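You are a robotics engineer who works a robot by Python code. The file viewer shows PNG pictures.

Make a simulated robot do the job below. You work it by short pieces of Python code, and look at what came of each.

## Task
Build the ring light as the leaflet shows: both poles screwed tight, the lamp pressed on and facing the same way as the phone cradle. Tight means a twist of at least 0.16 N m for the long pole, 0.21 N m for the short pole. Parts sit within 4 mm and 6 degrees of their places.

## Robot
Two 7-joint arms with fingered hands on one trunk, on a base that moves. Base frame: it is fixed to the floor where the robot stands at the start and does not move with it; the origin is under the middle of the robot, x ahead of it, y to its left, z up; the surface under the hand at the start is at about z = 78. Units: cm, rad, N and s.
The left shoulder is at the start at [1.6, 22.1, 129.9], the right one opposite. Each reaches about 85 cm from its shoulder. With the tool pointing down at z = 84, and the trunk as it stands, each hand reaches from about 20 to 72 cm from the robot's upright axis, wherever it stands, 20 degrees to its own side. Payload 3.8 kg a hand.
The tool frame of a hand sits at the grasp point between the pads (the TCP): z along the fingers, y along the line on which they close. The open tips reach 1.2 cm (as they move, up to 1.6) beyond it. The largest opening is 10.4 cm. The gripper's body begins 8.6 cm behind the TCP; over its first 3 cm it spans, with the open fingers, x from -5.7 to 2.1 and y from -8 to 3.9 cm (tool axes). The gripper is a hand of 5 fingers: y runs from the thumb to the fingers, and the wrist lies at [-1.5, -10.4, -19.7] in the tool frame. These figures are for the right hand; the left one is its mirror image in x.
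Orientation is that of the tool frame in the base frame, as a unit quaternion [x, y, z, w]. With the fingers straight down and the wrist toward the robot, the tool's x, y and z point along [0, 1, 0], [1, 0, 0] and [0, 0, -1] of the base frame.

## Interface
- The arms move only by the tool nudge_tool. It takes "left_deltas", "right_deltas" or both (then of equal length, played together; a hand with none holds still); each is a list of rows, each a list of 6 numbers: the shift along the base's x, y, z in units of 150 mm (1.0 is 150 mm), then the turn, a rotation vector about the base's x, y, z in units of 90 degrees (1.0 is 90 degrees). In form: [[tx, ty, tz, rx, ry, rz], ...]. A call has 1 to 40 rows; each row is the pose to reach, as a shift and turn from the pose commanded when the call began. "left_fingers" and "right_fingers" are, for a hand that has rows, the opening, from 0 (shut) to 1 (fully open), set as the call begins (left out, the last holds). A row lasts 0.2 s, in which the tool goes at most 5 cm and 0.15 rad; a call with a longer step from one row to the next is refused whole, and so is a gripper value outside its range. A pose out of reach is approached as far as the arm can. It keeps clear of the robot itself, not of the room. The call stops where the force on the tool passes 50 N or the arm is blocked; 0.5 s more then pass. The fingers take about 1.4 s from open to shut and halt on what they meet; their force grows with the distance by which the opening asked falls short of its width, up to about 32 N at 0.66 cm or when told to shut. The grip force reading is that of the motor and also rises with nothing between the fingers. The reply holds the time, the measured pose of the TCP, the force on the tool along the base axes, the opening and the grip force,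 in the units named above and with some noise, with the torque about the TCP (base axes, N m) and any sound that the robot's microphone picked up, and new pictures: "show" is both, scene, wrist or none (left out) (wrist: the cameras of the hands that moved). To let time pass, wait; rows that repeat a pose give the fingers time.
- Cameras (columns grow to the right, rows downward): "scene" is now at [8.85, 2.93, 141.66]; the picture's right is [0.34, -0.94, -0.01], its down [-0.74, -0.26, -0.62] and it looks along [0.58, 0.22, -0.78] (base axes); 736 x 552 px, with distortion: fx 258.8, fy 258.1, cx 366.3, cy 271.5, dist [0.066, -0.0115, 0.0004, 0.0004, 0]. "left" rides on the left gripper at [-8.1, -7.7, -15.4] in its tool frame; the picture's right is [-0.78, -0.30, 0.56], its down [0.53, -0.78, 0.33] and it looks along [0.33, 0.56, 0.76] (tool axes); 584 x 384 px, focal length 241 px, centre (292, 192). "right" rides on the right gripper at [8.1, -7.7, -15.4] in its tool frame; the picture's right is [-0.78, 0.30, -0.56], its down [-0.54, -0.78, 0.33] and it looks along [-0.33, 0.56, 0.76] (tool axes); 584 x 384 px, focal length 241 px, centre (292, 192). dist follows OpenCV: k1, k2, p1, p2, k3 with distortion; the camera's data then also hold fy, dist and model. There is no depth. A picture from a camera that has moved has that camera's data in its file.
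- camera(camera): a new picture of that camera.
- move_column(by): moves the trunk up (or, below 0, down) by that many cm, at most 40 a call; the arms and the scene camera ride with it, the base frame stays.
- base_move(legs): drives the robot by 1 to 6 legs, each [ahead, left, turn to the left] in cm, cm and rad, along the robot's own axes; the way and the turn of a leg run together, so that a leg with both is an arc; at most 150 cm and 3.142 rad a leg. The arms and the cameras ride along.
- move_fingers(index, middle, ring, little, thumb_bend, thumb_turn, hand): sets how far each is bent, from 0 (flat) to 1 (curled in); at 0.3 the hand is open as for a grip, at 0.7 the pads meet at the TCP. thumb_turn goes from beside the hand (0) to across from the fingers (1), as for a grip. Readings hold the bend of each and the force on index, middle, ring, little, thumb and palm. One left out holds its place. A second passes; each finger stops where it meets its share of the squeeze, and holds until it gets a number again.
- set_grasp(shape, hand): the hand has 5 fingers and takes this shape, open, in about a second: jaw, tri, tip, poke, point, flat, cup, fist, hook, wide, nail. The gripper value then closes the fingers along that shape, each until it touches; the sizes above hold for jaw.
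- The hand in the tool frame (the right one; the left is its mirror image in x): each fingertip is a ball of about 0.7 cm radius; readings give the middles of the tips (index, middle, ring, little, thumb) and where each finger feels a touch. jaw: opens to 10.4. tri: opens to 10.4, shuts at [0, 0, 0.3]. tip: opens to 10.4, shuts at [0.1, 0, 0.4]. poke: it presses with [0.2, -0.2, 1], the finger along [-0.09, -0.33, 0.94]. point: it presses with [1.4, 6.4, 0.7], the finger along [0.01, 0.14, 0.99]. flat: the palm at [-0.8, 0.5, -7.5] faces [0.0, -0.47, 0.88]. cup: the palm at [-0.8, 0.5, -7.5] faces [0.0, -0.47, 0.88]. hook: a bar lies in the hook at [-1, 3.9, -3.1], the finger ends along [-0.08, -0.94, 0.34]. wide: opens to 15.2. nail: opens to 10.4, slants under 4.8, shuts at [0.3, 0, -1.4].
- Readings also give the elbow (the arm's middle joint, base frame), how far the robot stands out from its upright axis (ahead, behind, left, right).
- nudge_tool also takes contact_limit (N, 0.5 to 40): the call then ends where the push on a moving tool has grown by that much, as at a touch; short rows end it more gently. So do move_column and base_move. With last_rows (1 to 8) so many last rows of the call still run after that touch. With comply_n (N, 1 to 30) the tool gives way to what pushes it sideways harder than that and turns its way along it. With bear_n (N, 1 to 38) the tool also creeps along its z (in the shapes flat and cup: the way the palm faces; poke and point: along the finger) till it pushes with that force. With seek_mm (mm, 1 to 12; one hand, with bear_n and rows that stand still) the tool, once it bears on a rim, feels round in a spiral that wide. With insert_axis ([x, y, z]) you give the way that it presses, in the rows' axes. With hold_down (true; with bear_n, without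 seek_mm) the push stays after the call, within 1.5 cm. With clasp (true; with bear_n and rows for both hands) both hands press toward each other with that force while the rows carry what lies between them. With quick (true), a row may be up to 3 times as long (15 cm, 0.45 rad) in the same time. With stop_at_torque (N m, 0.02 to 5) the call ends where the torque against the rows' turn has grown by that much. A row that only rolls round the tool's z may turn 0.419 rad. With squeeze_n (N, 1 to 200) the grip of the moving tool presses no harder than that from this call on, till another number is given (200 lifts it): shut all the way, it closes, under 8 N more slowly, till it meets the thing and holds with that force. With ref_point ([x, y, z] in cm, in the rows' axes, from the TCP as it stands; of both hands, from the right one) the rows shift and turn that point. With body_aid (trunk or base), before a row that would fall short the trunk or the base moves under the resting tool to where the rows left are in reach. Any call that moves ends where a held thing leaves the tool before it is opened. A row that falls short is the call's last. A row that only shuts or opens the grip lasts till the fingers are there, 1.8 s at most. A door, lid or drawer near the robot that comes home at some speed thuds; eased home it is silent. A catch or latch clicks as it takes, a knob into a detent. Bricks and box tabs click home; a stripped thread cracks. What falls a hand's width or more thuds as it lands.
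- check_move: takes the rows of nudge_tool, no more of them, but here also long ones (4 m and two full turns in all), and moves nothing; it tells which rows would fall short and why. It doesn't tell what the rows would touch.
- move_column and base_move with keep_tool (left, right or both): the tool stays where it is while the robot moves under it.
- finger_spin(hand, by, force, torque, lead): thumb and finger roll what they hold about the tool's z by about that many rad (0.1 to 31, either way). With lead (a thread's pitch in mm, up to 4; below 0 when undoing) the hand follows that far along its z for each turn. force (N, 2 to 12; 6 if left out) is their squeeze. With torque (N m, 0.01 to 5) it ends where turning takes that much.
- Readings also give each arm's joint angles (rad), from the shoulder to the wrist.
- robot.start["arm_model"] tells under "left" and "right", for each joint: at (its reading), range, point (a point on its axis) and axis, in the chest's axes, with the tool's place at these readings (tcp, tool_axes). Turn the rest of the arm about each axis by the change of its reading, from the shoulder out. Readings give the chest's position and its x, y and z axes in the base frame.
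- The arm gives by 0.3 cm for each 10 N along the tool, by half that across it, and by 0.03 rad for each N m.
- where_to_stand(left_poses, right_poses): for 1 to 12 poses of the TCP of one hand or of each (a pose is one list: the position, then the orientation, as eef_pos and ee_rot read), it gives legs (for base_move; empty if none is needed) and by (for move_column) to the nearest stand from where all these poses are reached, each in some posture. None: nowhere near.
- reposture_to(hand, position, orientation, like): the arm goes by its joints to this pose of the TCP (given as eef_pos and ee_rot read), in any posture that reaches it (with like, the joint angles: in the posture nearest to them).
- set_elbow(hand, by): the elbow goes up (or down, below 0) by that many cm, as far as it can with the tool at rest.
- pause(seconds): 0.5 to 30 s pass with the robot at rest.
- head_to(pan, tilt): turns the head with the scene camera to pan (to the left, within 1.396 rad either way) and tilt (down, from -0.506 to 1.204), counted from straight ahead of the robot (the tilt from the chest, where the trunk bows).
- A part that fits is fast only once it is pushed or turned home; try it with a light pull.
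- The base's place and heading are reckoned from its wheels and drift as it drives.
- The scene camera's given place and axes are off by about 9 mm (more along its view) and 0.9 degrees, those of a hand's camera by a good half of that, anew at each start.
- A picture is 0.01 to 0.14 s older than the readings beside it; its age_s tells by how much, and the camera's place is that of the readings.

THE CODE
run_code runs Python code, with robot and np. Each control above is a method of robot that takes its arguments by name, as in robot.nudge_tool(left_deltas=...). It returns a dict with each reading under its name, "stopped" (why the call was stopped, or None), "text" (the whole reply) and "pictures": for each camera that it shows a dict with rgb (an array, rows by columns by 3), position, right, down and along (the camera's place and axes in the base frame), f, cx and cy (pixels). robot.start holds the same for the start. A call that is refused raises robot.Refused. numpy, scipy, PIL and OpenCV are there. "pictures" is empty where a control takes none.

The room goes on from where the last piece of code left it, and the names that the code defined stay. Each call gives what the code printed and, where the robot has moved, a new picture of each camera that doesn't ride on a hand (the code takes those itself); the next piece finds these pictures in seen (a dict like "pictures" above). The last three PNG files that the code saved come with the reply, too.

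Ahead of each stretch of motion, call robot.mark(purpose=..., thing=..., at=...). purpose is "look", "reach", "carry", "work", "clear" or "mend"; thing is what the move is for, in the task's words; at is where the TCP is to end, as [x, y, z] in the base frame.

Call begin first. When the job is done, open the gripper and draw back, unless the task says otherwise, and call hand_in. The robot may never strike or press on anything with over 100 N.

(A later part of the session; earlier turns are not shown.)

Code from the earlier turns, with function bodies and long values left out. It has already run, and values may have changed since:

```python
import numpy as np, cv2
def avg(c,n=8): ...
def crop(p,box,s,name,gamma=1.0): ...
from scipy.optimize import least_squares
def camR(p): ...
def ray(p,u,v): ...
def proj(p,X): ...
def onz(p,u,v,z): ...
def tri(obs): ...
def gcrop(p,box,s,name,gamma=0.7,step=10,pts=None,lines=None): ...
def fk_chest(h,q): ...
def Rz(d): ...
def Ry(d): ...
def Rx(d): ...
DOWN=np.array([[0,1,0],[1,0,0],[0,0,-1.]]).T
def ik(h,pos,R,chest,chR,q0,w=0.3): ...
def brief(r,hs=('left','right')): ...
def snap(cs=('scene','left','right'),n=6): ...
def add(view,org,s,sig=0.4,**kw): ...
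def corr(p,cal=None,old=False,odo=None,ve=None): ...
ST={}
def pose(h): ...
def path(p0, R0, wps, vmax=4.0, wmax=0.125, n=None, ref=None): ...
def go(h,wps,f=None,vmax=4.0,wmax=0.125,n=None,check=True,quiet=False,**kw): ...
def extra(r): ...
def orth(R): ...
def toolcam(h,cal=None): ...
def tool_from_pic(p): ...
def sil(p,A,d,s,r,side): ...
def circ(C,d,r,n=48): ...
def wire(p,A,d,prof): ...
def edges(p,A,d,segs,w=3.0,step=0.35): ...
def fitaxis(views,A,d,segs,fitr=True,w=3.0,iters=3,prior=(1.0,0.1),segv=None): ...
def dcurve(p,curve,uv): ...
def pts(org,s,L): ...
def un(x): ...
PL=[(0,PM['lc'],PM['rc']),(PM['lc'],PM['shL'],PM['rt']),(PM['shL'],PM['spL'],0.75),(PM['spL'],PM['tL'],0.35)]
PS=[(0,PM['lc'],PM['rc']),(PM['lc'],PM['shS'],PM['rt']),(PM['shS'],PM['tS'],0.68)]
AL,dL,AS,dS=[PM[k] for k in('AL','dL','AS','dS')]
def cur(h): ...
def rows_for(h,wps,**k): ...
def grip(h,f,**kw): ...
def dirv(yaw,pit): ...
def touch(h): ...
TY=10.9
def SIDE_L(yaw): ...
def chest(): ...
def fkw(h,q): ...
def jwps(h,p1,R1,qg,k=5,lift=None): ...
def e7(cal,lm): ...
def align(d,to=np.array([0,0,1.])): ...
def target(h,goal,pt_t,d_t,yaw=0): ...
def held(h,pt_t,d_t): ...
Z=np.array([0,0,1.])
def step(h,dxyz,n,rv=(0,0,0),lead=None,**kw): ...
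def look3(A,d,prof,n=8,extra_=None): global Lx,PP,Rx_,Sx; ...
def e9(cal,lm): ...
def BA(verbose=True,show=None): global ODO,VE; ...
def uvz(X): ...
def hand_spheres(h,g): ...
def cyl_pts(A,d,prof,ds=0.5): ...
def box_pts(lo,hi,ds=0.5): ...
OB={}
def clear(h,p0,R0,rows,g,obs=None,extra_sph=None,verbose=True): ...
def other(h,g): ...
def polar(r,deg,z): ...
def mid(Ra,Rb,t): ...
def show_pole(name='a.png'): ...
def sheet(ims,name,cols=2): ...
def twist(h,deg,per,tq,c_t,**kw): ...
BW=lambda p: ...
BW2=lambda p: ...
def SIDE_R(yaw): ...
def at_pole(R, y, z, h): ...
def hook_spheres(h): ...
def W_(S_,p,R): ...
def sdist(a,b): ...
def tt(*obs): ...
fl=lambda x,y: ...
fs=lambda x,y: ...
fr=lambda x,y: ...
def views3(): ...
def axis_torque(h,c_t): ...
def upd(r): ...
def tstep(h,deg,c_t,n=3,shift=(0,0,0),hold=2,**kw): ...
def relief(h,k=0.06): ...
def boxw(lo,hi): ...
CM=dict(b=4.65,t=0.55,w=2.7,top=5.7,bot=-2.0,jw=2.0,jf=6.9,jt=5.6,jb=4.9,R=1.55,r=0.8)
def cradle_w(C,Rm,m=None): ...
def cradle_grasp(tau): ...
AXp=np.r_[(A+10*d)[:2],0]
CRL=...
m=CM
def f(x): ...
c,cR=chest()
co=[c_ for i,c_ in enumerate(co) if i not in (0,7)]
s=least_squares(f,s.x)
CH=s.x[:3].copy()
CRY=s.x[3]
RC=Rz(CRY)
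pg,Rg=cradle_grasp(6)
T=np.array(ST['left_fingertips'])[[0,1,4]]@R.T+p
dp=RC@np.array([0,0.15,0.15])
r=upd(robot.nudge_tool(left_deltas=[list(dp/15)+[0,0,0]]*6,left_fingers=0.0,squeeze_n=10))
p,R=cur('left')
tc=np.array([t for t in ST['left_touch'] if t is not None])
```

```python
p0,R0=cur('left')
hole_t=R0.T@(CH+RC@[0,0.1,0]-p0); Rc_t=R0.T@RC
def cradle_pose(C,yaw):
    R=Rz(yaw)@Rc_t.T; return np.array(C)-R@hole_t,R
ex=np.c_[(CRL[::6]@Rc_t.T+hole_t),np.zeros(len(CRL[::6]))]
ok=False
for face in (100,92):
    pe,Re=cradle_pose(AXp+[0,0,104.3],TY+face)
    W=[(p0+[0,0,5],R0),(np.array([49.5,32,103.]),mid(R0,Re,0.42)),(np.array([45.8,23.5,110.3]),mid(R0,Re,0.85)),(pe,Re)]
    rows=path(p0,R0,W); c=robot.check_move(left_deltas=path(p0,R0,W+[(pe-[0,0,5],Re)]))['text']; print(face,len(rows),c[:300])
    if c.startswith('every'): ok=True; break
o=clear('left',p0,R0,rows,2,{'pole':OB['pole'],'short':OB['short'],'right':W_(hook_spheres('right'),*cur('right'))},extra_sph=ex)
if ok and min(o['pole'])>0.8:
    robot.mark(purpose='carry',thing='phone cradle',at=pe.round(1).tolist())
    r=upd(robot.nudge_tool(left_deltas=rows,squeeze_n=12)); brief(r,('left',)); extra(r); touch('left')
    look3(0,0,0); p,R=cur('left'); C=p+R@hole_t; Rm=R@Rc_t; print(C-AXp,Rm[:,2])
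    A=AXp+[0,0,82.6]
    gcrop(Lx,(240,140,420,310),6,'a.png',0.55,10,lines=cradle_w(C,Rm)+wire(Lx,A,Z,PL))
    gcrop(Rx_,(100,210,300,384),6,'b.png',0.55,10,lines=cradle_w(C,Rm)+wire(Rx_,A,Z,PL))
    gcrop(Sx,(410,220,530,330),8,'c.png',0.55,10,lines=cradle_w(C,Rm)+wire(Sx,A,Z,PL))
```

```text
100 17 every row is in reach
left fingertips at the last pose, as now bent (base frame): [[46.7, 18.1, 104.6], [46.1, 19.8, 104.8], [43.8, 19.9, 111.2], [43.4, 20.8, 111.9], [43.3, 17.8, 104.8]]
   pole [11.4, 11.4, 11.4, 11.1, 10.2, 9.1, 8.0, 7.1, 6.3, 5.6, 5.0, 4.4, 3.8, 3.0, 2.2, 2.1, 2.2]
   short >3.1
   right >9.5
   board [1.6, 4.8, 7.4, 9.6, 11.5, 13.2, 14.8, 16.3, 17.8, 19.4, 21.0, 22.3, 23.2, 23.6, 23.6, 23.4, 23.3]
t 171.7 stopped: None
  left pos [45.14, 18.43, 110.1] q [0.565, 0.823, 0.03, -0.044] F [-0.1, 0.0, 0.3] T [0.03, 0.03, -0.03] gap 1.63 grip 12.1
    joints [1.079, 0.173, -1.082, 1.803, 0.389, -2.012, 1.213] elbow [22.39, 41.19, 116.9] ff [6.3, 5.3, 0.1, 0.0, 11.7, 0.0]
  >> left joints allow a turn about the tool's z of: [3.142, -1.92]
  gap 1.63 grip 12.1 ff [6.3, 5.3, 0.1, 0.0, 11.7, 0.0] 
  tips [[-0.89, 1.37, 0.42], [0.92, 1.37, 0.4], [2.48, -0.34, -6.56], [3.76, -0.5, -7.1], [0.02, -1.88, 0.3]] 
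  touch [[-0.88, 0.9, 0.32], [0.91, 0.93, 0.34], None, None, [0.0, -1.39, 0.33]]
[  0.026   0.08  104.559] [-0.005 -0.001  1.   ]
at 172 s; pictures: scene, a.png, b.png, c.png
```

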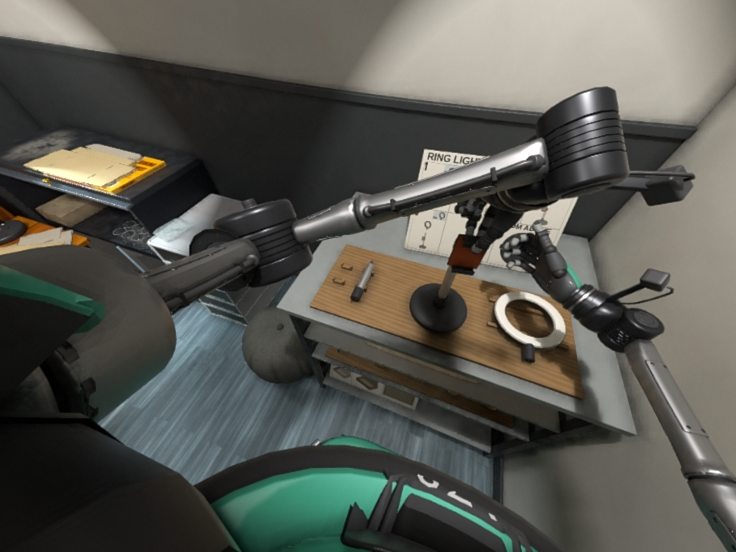

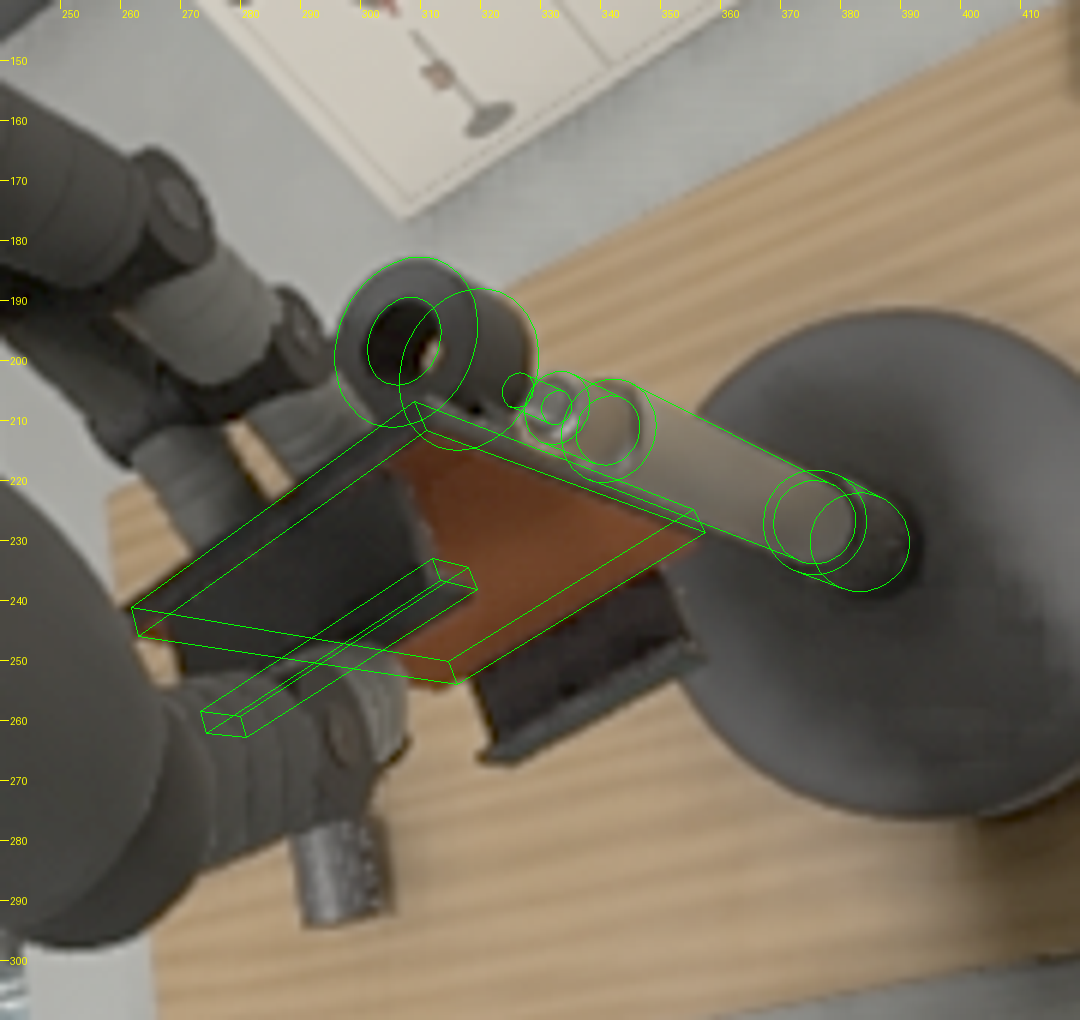

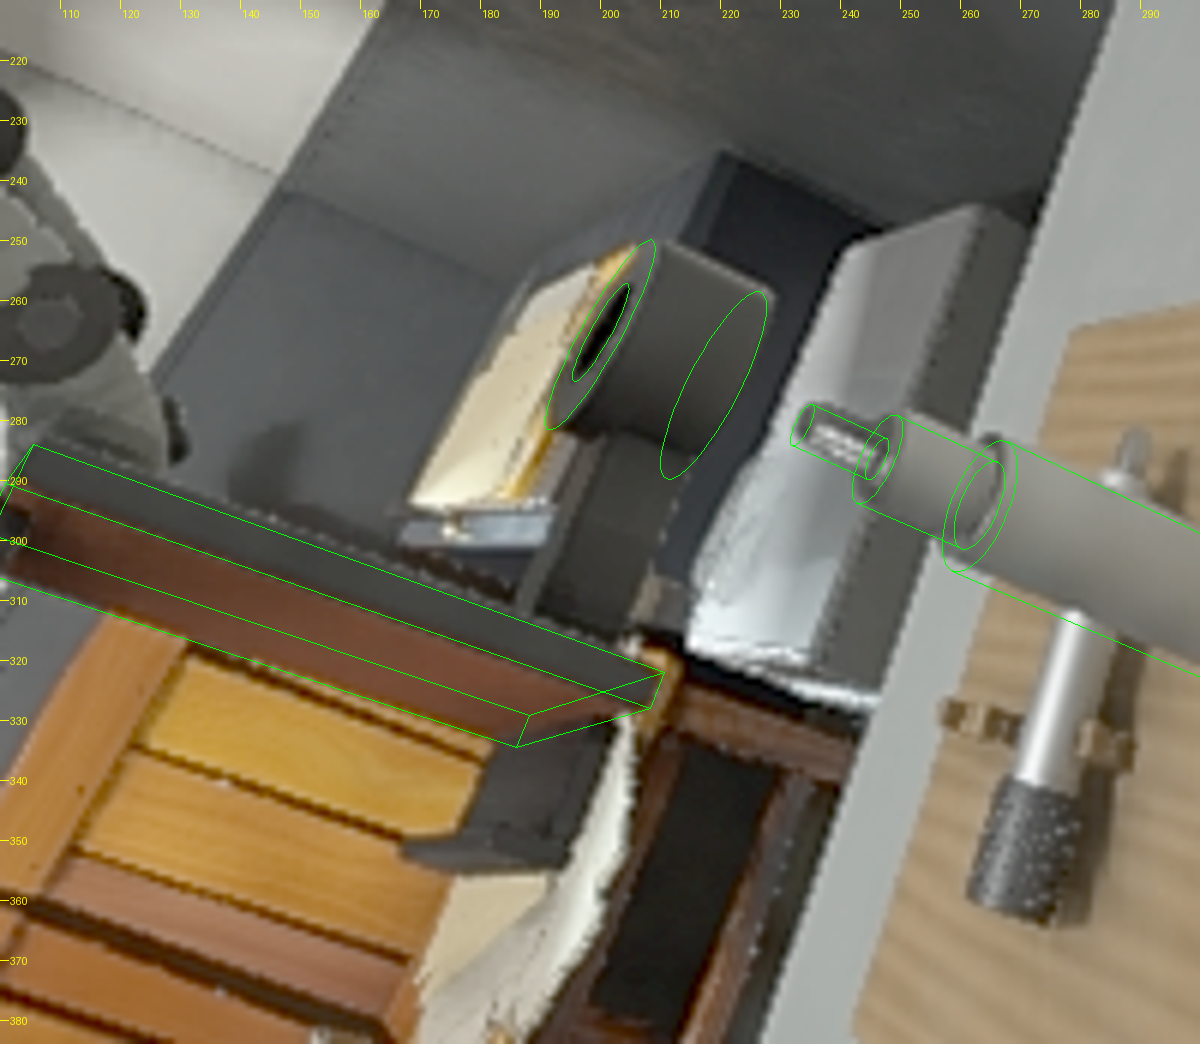

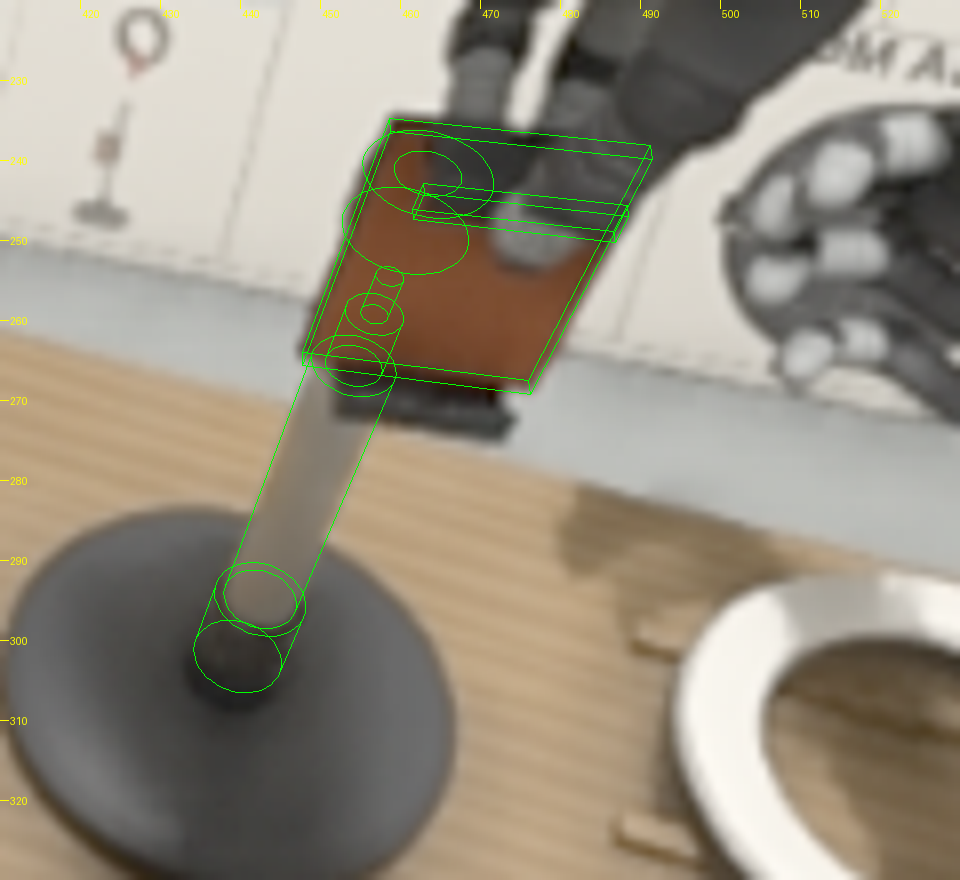

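```python
def cr_view():
    global C,Rm
    look3(0,0,0); p,R=cur('left'); C=p+R@hole_t; Rm=R@Rc_t; print('hole',C-AXp,Rm[:,2]); A=AXp+[0,0,82.6]
    gcrop(Lx,(270,160,380,260),9,'a.png',0.55,10,lines=cradle_w(C,Rm)+wire(Lx,A,Z,PL))
    gcrop(Rx_,(170,240,300,350),8,'b.png',0.55,10,lines=cradle_w(C,Rm)+wire(Rx_,A,Z,PL))
robot.mark(purpose='carry',thing='phone cradle',at=[45.1,18.4,105.1])
r=step('left',[-0.03,-0.07,-2.6],4)
cr_view()
```

```text
t 172.9 stopped: None
  left pos [45.13, 18.46, 107.53] q [0.566, 0.822, 0.031, -0.044] F [-0.6, 0.3, 0.6] T [-0.01, 0.02, -0.01] gap 1.57 grip 12.0
    joints [1.119, 0.229, -1.197, 1.799, 0.464, -1.925, 1.312] elbow [22.32, 42.72, 117.8] ff [6.4, 4.9, 0.1, 0.0, 11.3, 0.0]
  >> left joints allow a turn about the tool's z of: [3.142, -1.92]
hole [  0.028   0.003 101.789] [-0.005  0.002  1.   ]
at 173 s; pictures: scene, a.png, b.png
```

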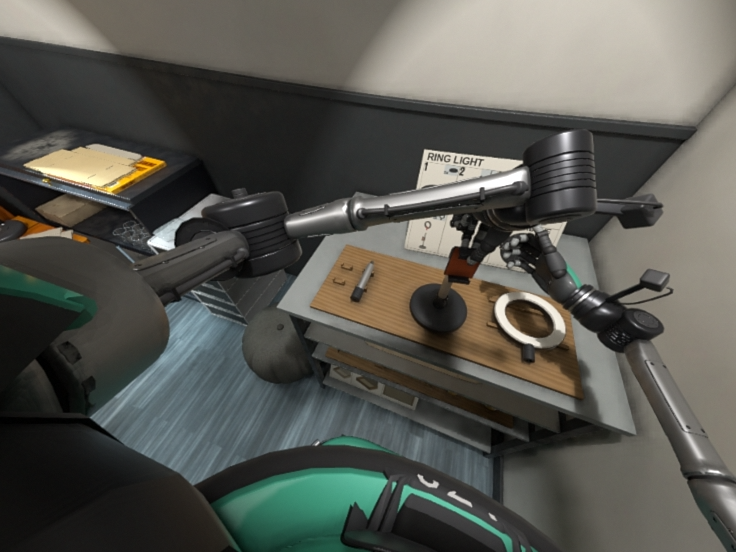

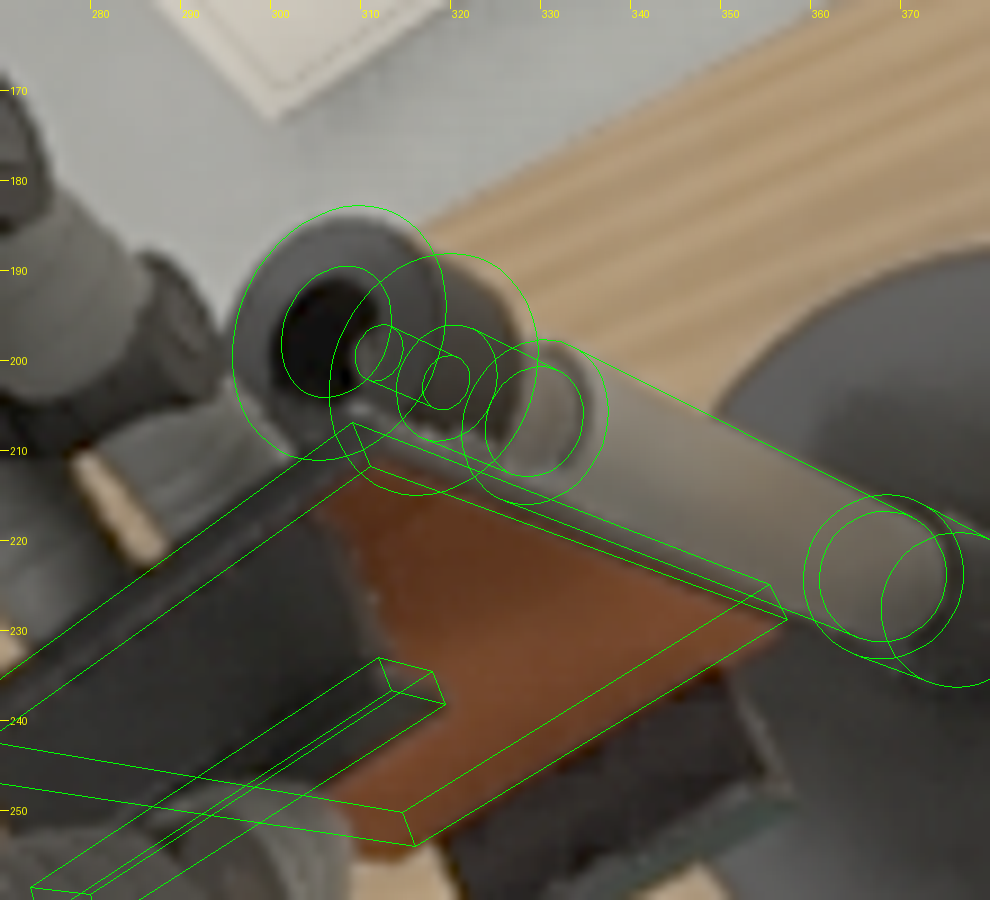

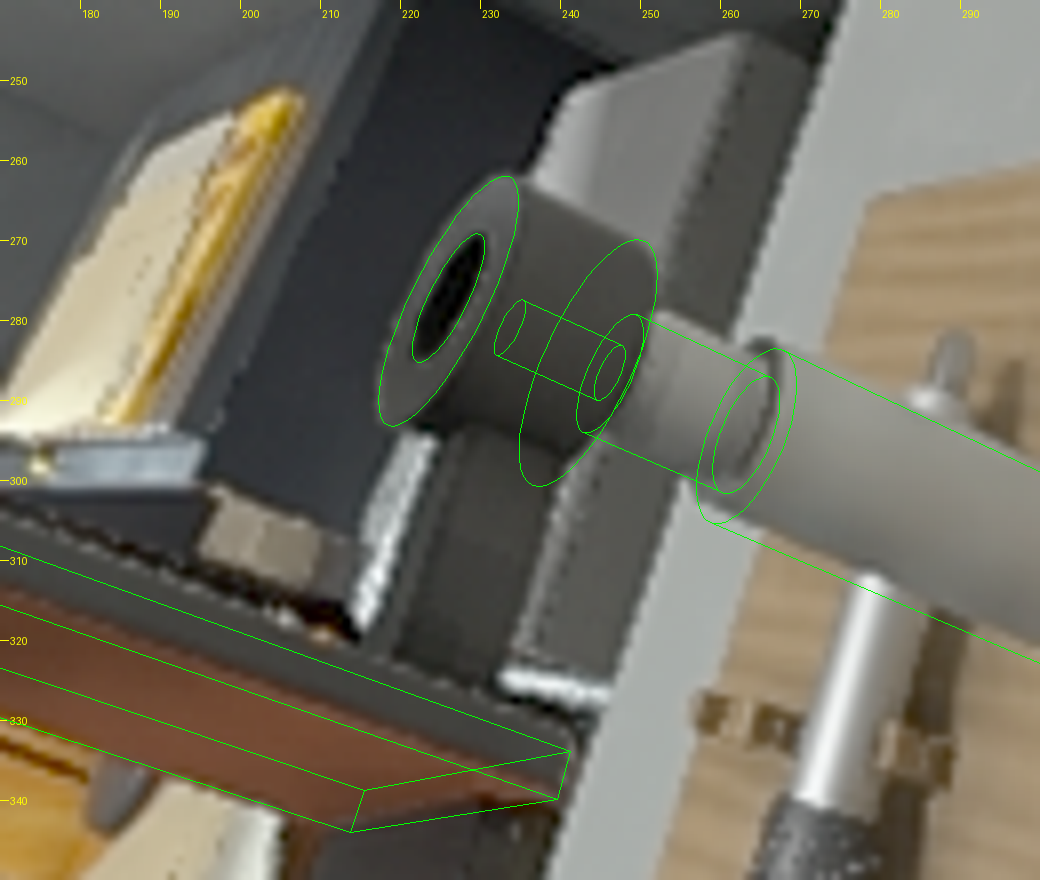

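```python
r=step('left',[0,0,-2.6],13,lead=[0.08,0.03,0],contact_limit=3); touch('left')
cr_view()
```

```text
t 174.5 stopped: stopped in row 5 (left hand): the force on the tool changed by as much as was asked; the commanded pose now lies on the row's line, as far along as the tool got
  left pos [45.17, 18.39, 106.93] q [0.566, 0.822, 0.031, -0.044] F [-0.7, -0.2, 0.2] T [-0.03, 0.05, 0.02] gap 1.69 grip 12.0
    joints [1.112, 0.227, -1.203, 1.792, 0.456, -1.916, 1.312] elbow [22.34, 42.98, 117.35] ff [6.4, 5.1, 0.0, 0.0, 12.1, 0.1]
  >> left joints allow a turn about the tool's z of: [3.142, -1.92]
  >> stopped in row 5 (left hand): the force on the tool changed by as much as was asked; the commanded pose now lies on the row's line, as far along as the tool got
  gap 1.69 grip 12.0 ff [6.4, 5.1, 0.0, 0.0, 12.1, 0.1] 
  tips [[-0.8, 1.23, 0.47], [0.87, 1.35, 0.35], [2.48, -0.34, -6.56], [3.76, -0.5, -7.1], [-0.1, -1.99, 0.31]] 
  touch [[-0.75, 0.88, 0.41], [0.96, 0.72, 0.4], None, None, [-0.1, -1.54, 0.28]]
hole [ -0.068  -0.021 101.202] [-0.004  0.     1.   ]
at 174 s; pictures: scene, a.png, b.png
```

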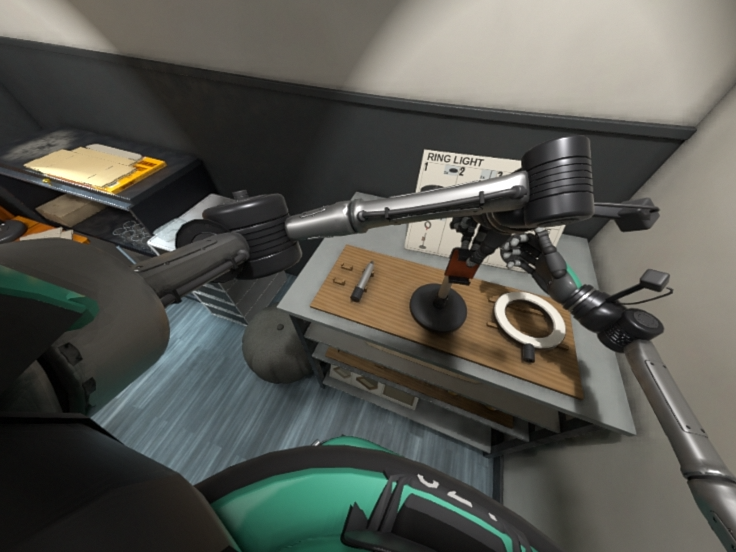

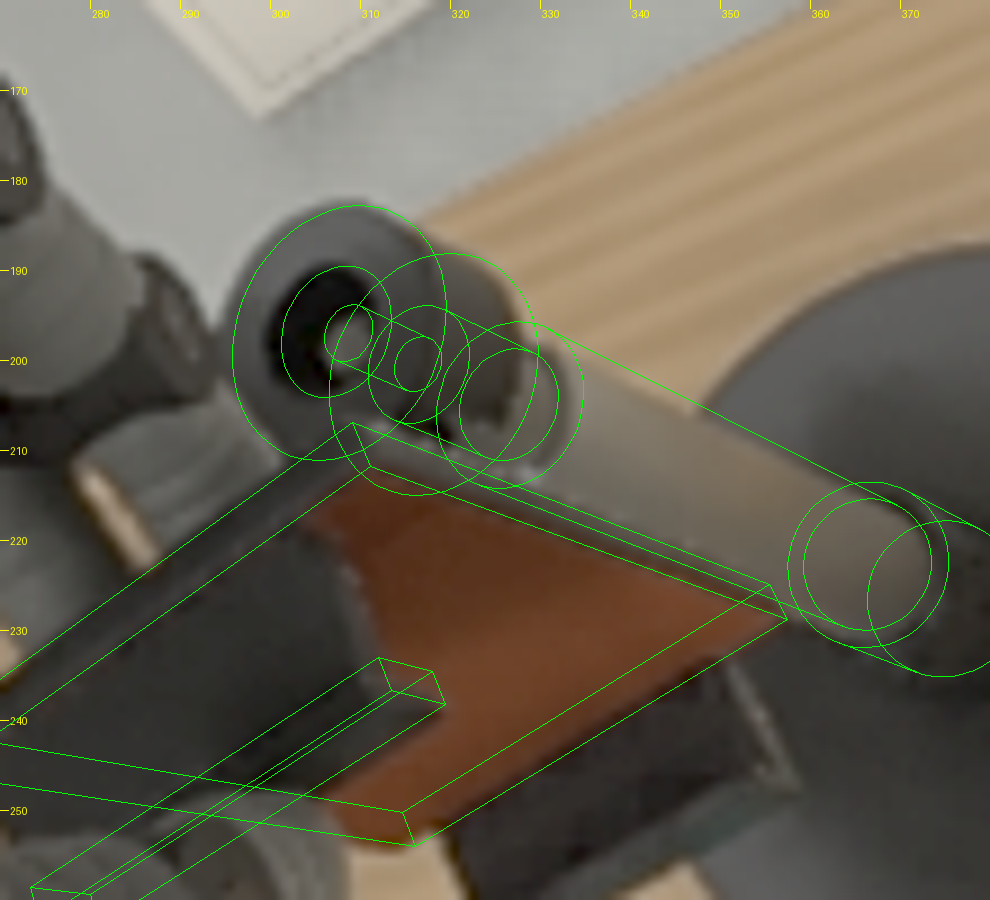

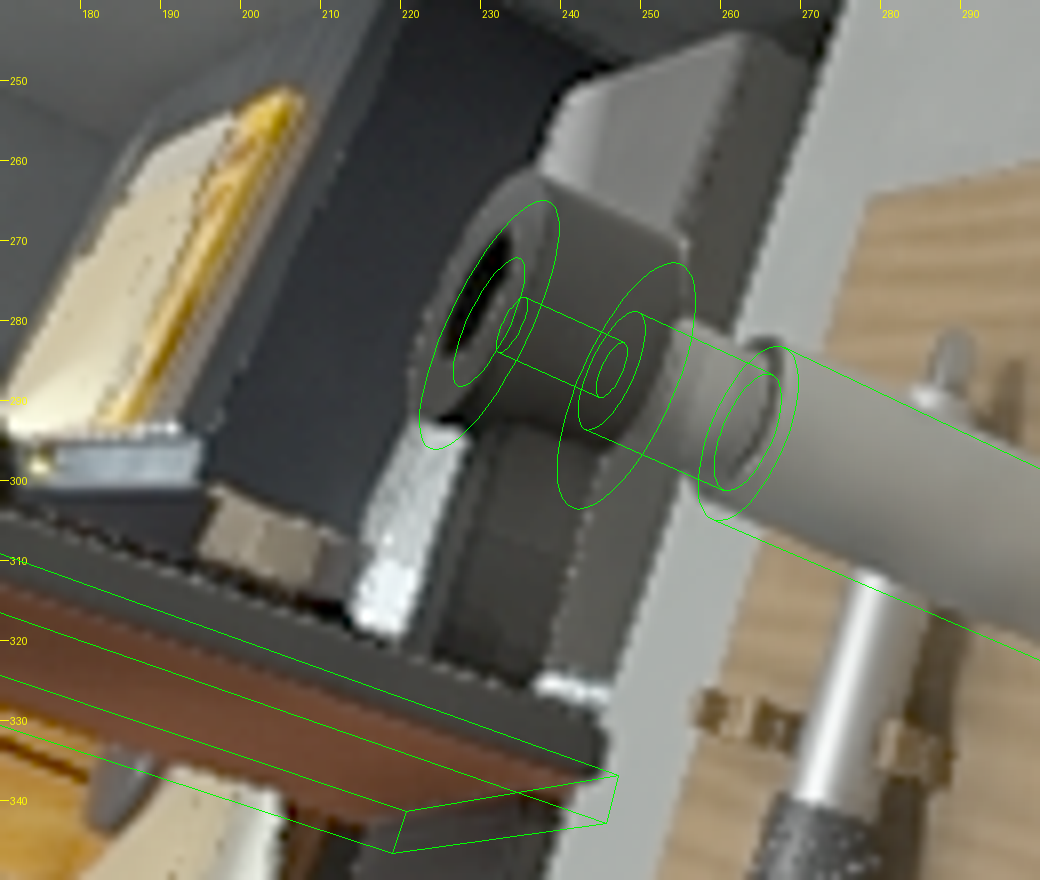

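```python
r=step('left',[0,0,-0.8],4,contact_limit=5); touch('left')
cr_view()
```

```text
t 175.8 stopped: stopped in row 4 (left hand): the force on the tool changed by as much as was asked; the commanded pose now lies on the row's line, as far along as the tool got
  left pos [45.27, 18.38, 106.63] q [0.566, 0.822, 0.03, -0.045] F [0.6, 0.9, -0.5] T [-0.02, 0.0, 0.03] gap 1.53 grip 11.6
    joints [1.107, 0.225, -1.204, 1.792, 0.45, -1.915, 1.314] elbow [22.38, 42.92, 117.37] ff [5.7, 5.1, 0.0, 0.0, 10.8, 0.1]
  >> left joints allow a turn about the tool's z of: [3.142, -1.92]
  >> stopped in row 4 (left hand): the force on the tool changed by as much as was asked; the commanded pose now lies on the row's line, as far along as the tool got
  gap 1.53 grip 11.6 ff [5.7, 5.1, 0.0, 0.0, 10.8, 0.1] 
  tips [[-0.94, 1.27, 0.43], [0.83, 1.35, 0.42], [2.48, -0.34, -6.56], [3.76, -0.5, -7.1], [-0.06, -2.02, 0.28]] 
  touch [[-0.9, 0.86, 0.37], [0.83, 0.85, 0.51], None, None, [-0.02, -1.37, 0.3]]
hole [  0.126  -0.061 100.965] [-0.003  0.     1.   ]
at 176 s; pictures: scene, a.png, b.png
```

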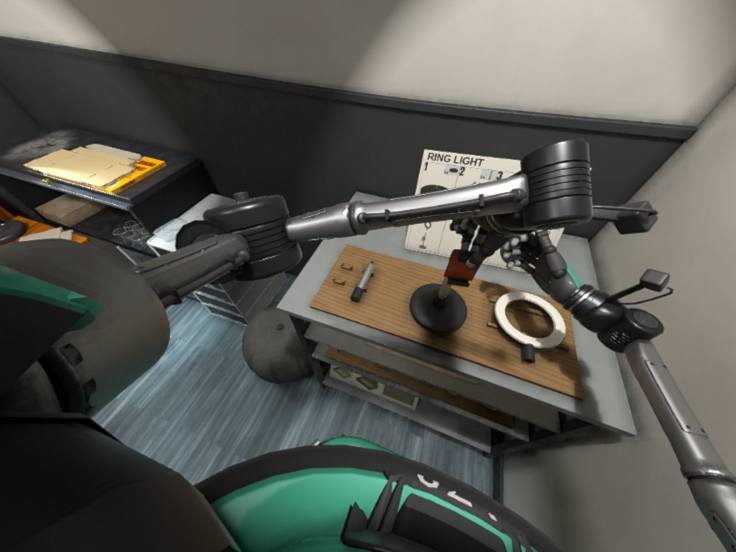

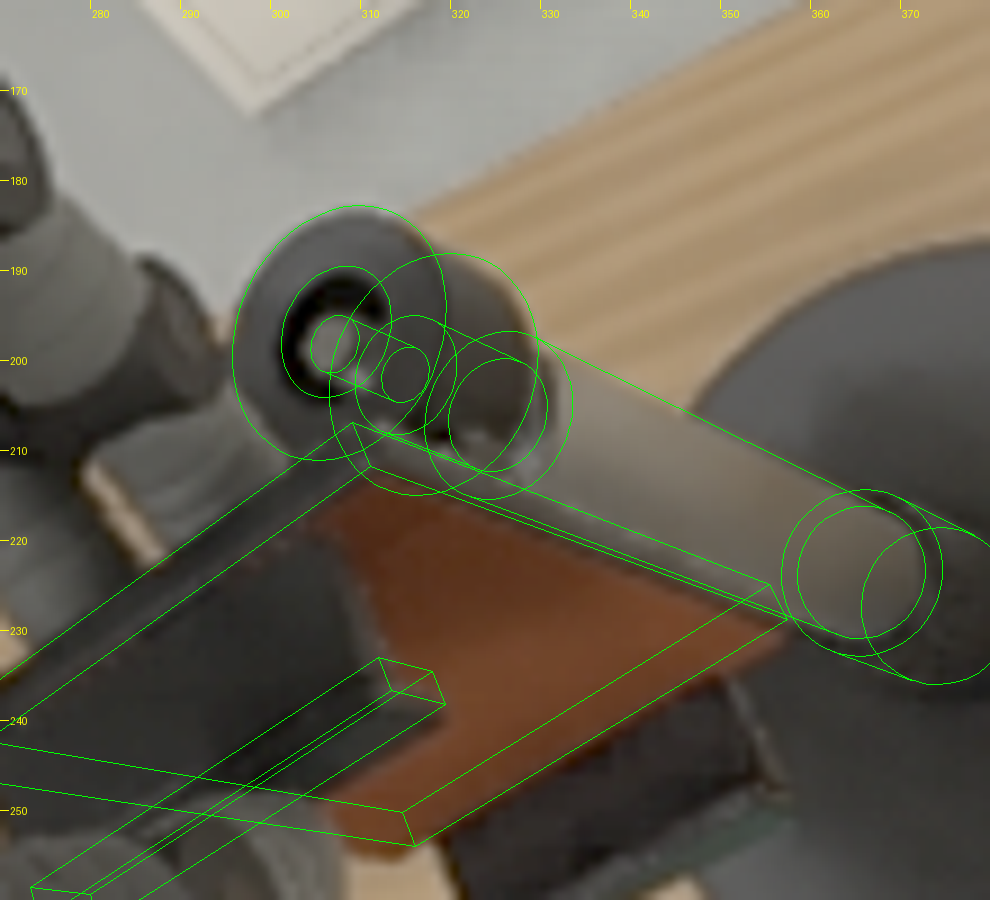

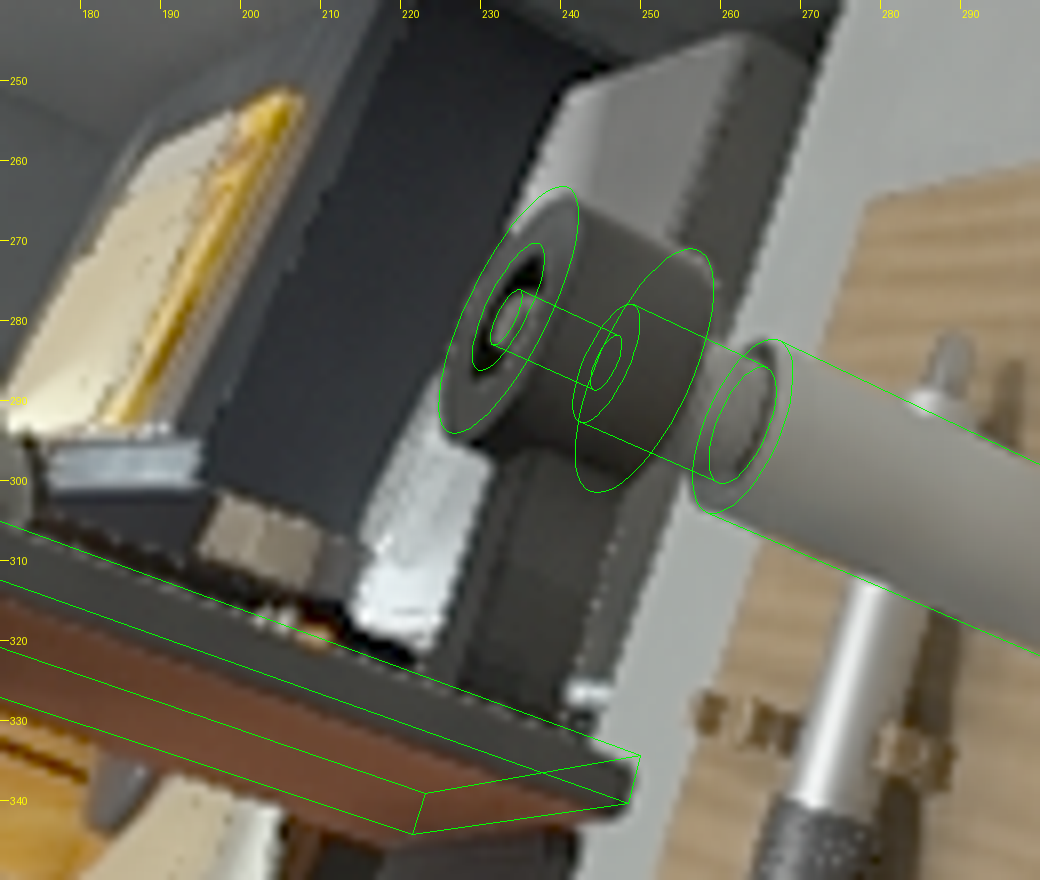

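```python
r=step('left',[0,0,-1.6],8,contact_limit=5); touch('left')
cr_view()
```

```text
t 177.7 stopped: None
  left pos [45.13, 18.39, 105.15] q [0.566, 0.822, 0.031, -0.044] F [-0.7, -0.1, 0.5] T [0.03, 0.0, 0.02] gap 1.52 grip 11.9
    joints [1.082, 0.236, -1.222, 1.787, 0.429, -1.887, 1.321] elbow [21.77, 42.85, 116.93] ff [5.7, 4.9, 0.0, 0.0, 11.3, 0.0]
  >> left joints allow a turn about the tool's z of: [3.142, -1.92]
  gap 1.52 grip 11.9 ff [5.7, 4.9, 0.0, 0.0, 11.3, 0.0] 
  tips [[-0.94, 1.27, 0.43], [0.83, 1.35, 0.42], [2.48, -0.34, -6.56], [3.76, -0.5, -7.1], [-0.06, -2.02, 0.28]] 
  touch [[-0.84, 0.89, 0.42], [0.75, 0.93, 0.35], None, None, [0.01, -1.33, 0.28]]
hole [ 0.084  0.026 99.362] [-0.005  0.002  1.   ]
at 178 s; pictures: scene, a.png, b.png
```

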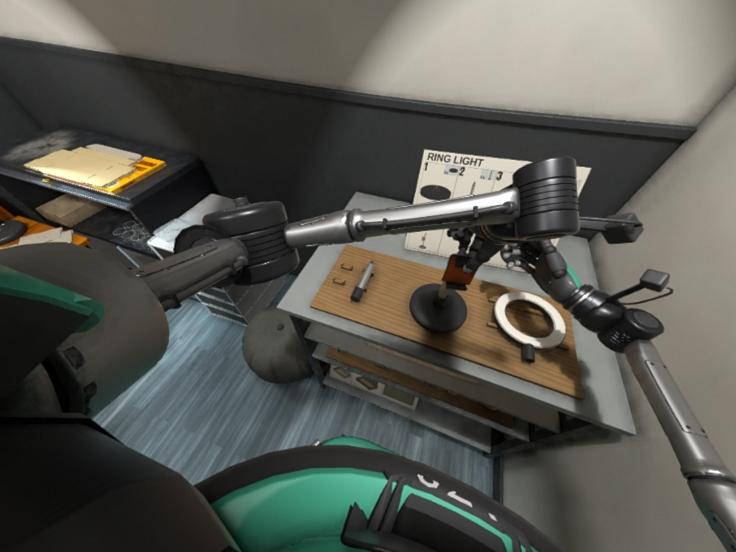

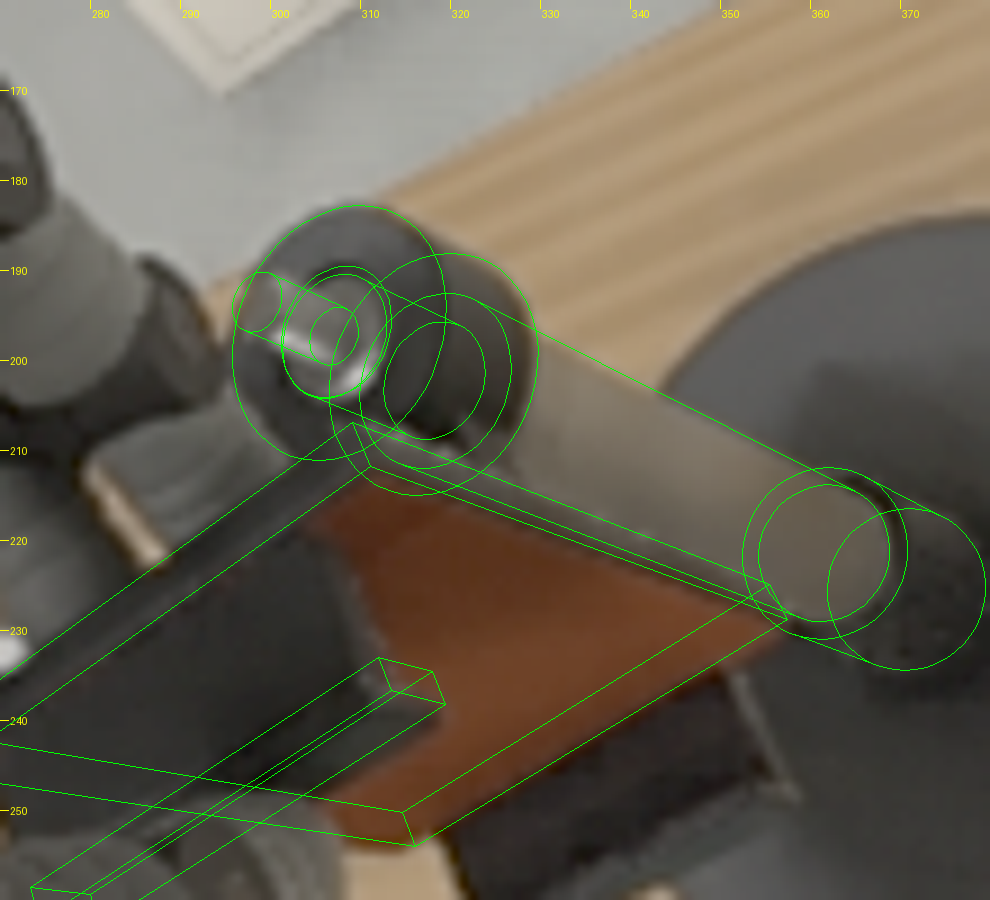

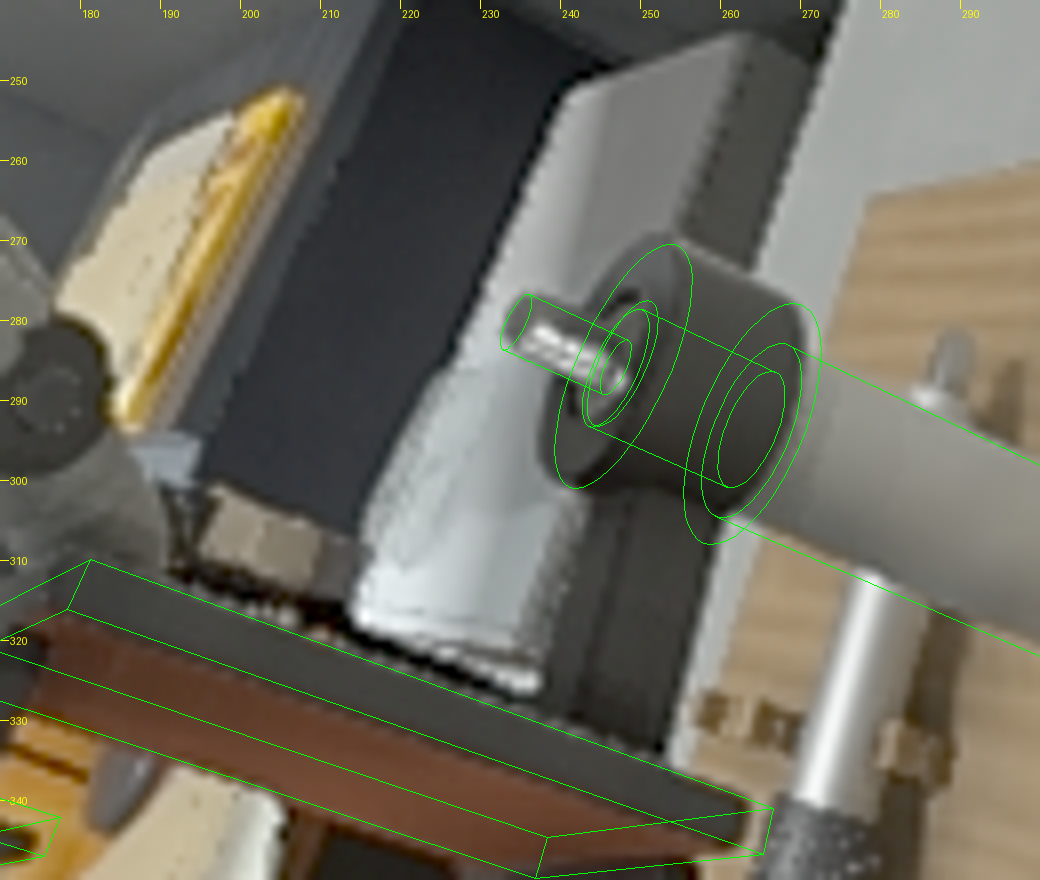

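```python
CRY2=TY+100; CH2=AXp+[0,0,99.5]
OB['cradle']=CRL@Rz(CRY2).T+CH2
robot.mark(purpose='clear',thing='phone cradle',at=[45.1,18.4,108.5])
r=upd(robot.nudge_tool(left_deltas=[[0]*6],left_fingers=0.42)); touch('left')
GS=AS+8.1*dS; GS[2]=81.72
RPS=Rz(100.75)@DOWN
p0,R0=cur('left')
W=[(p0+[0,0.3,3.0],R0),(np.array([45.5,28,107.5]),mid(R0,RPS,0.3)),(np.array([47.3,39.5,94]),mid(R0,RPS,0.85)),(GS+[0,0,4.5],RPS)]
rows=path(p0,R0,W); c=robot.check_move(left_deltas=path(p0,R0,W+[(GS,RPS)]))['text']; print(len(rows),c[:300])
o=clear('left',p0,R0,rows,4.4)
if c.startswith('every') and min(o['cradle'][3:])>1.0 and min(o['pole'])>1.5:
    robot.mark(purpose='reach',thing='short pole',at=GS.round(1).tolist())
    r=upd(robot.nudge_tool(left_deltas=rows)); brief(r,('left',)); extra(r)
    look3(0,0,0); A=AXp+[0,0,82.6]
    gcrop(Lx,(200,130,460,340),5,'a.png',0.6,10,lines=wire(Lx,AS,dS,PS))
    gcrop(Rx_,(150,240,400,384),5.5,'b.png',0.55,10,lines=cradle_w(CH2,Rz(CRY2))+wire(Rx_,A,Z,PL)+wire(Rx_,AS,dS,PS))
```

```text
gap 4.24 grip 0.1 ff [0.0, 0.0, 0.0, 0.1, 0.0, 0.1] 
  tips [[-0.85, 2.97, 0.35], [0.83, 2.87, 0.37], [2.52, -0.66, -5.69], [3.6, -0.82, -6.32], [-0.08, -3.07, 0.38]] 
  touch None
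15 every row is in reach
left fingertips at the last pose, as now bent (base frame): [[48.3, 45.1, 81.4], [46.6, 44.7, 81.4], [45.7, 40.9, 87.5], [44.6, 40.6, 88.1], [48.5, 39.1, 81.5]]
   base >10.8
   pole >5.6
   short >3.6
   cradle [1.3, 2.2, 1.8, 2.4, 4.0, 5.4, 6.1, 7.0, 7.7, 8.6, 7.9, 7.3, 6.5, 6.7, 7.0]
   board >6.1
t 182.9 stopped: None
  left pos [48.1, 42.1, 86.11] q [-0.093, 0.996, -0.001, -0.002] F [0.5, -0.4, 0.0] T [-0.01, -0.04, -0.04] gap 4.2 grip 0.2
    joints [1.052, 0.33, -1.405, 1.037, 0.663, -1.745, 2.313] elbow [20.47, 45.33, 115.86] ff [0.0, 0.0, 0.0, 0.0, 0.0, 0.0]
  >> left joints allow a turn about the tool's z of: [2.094, -0.524]
at 183 s; pictures: scene, a.png, b.png
```

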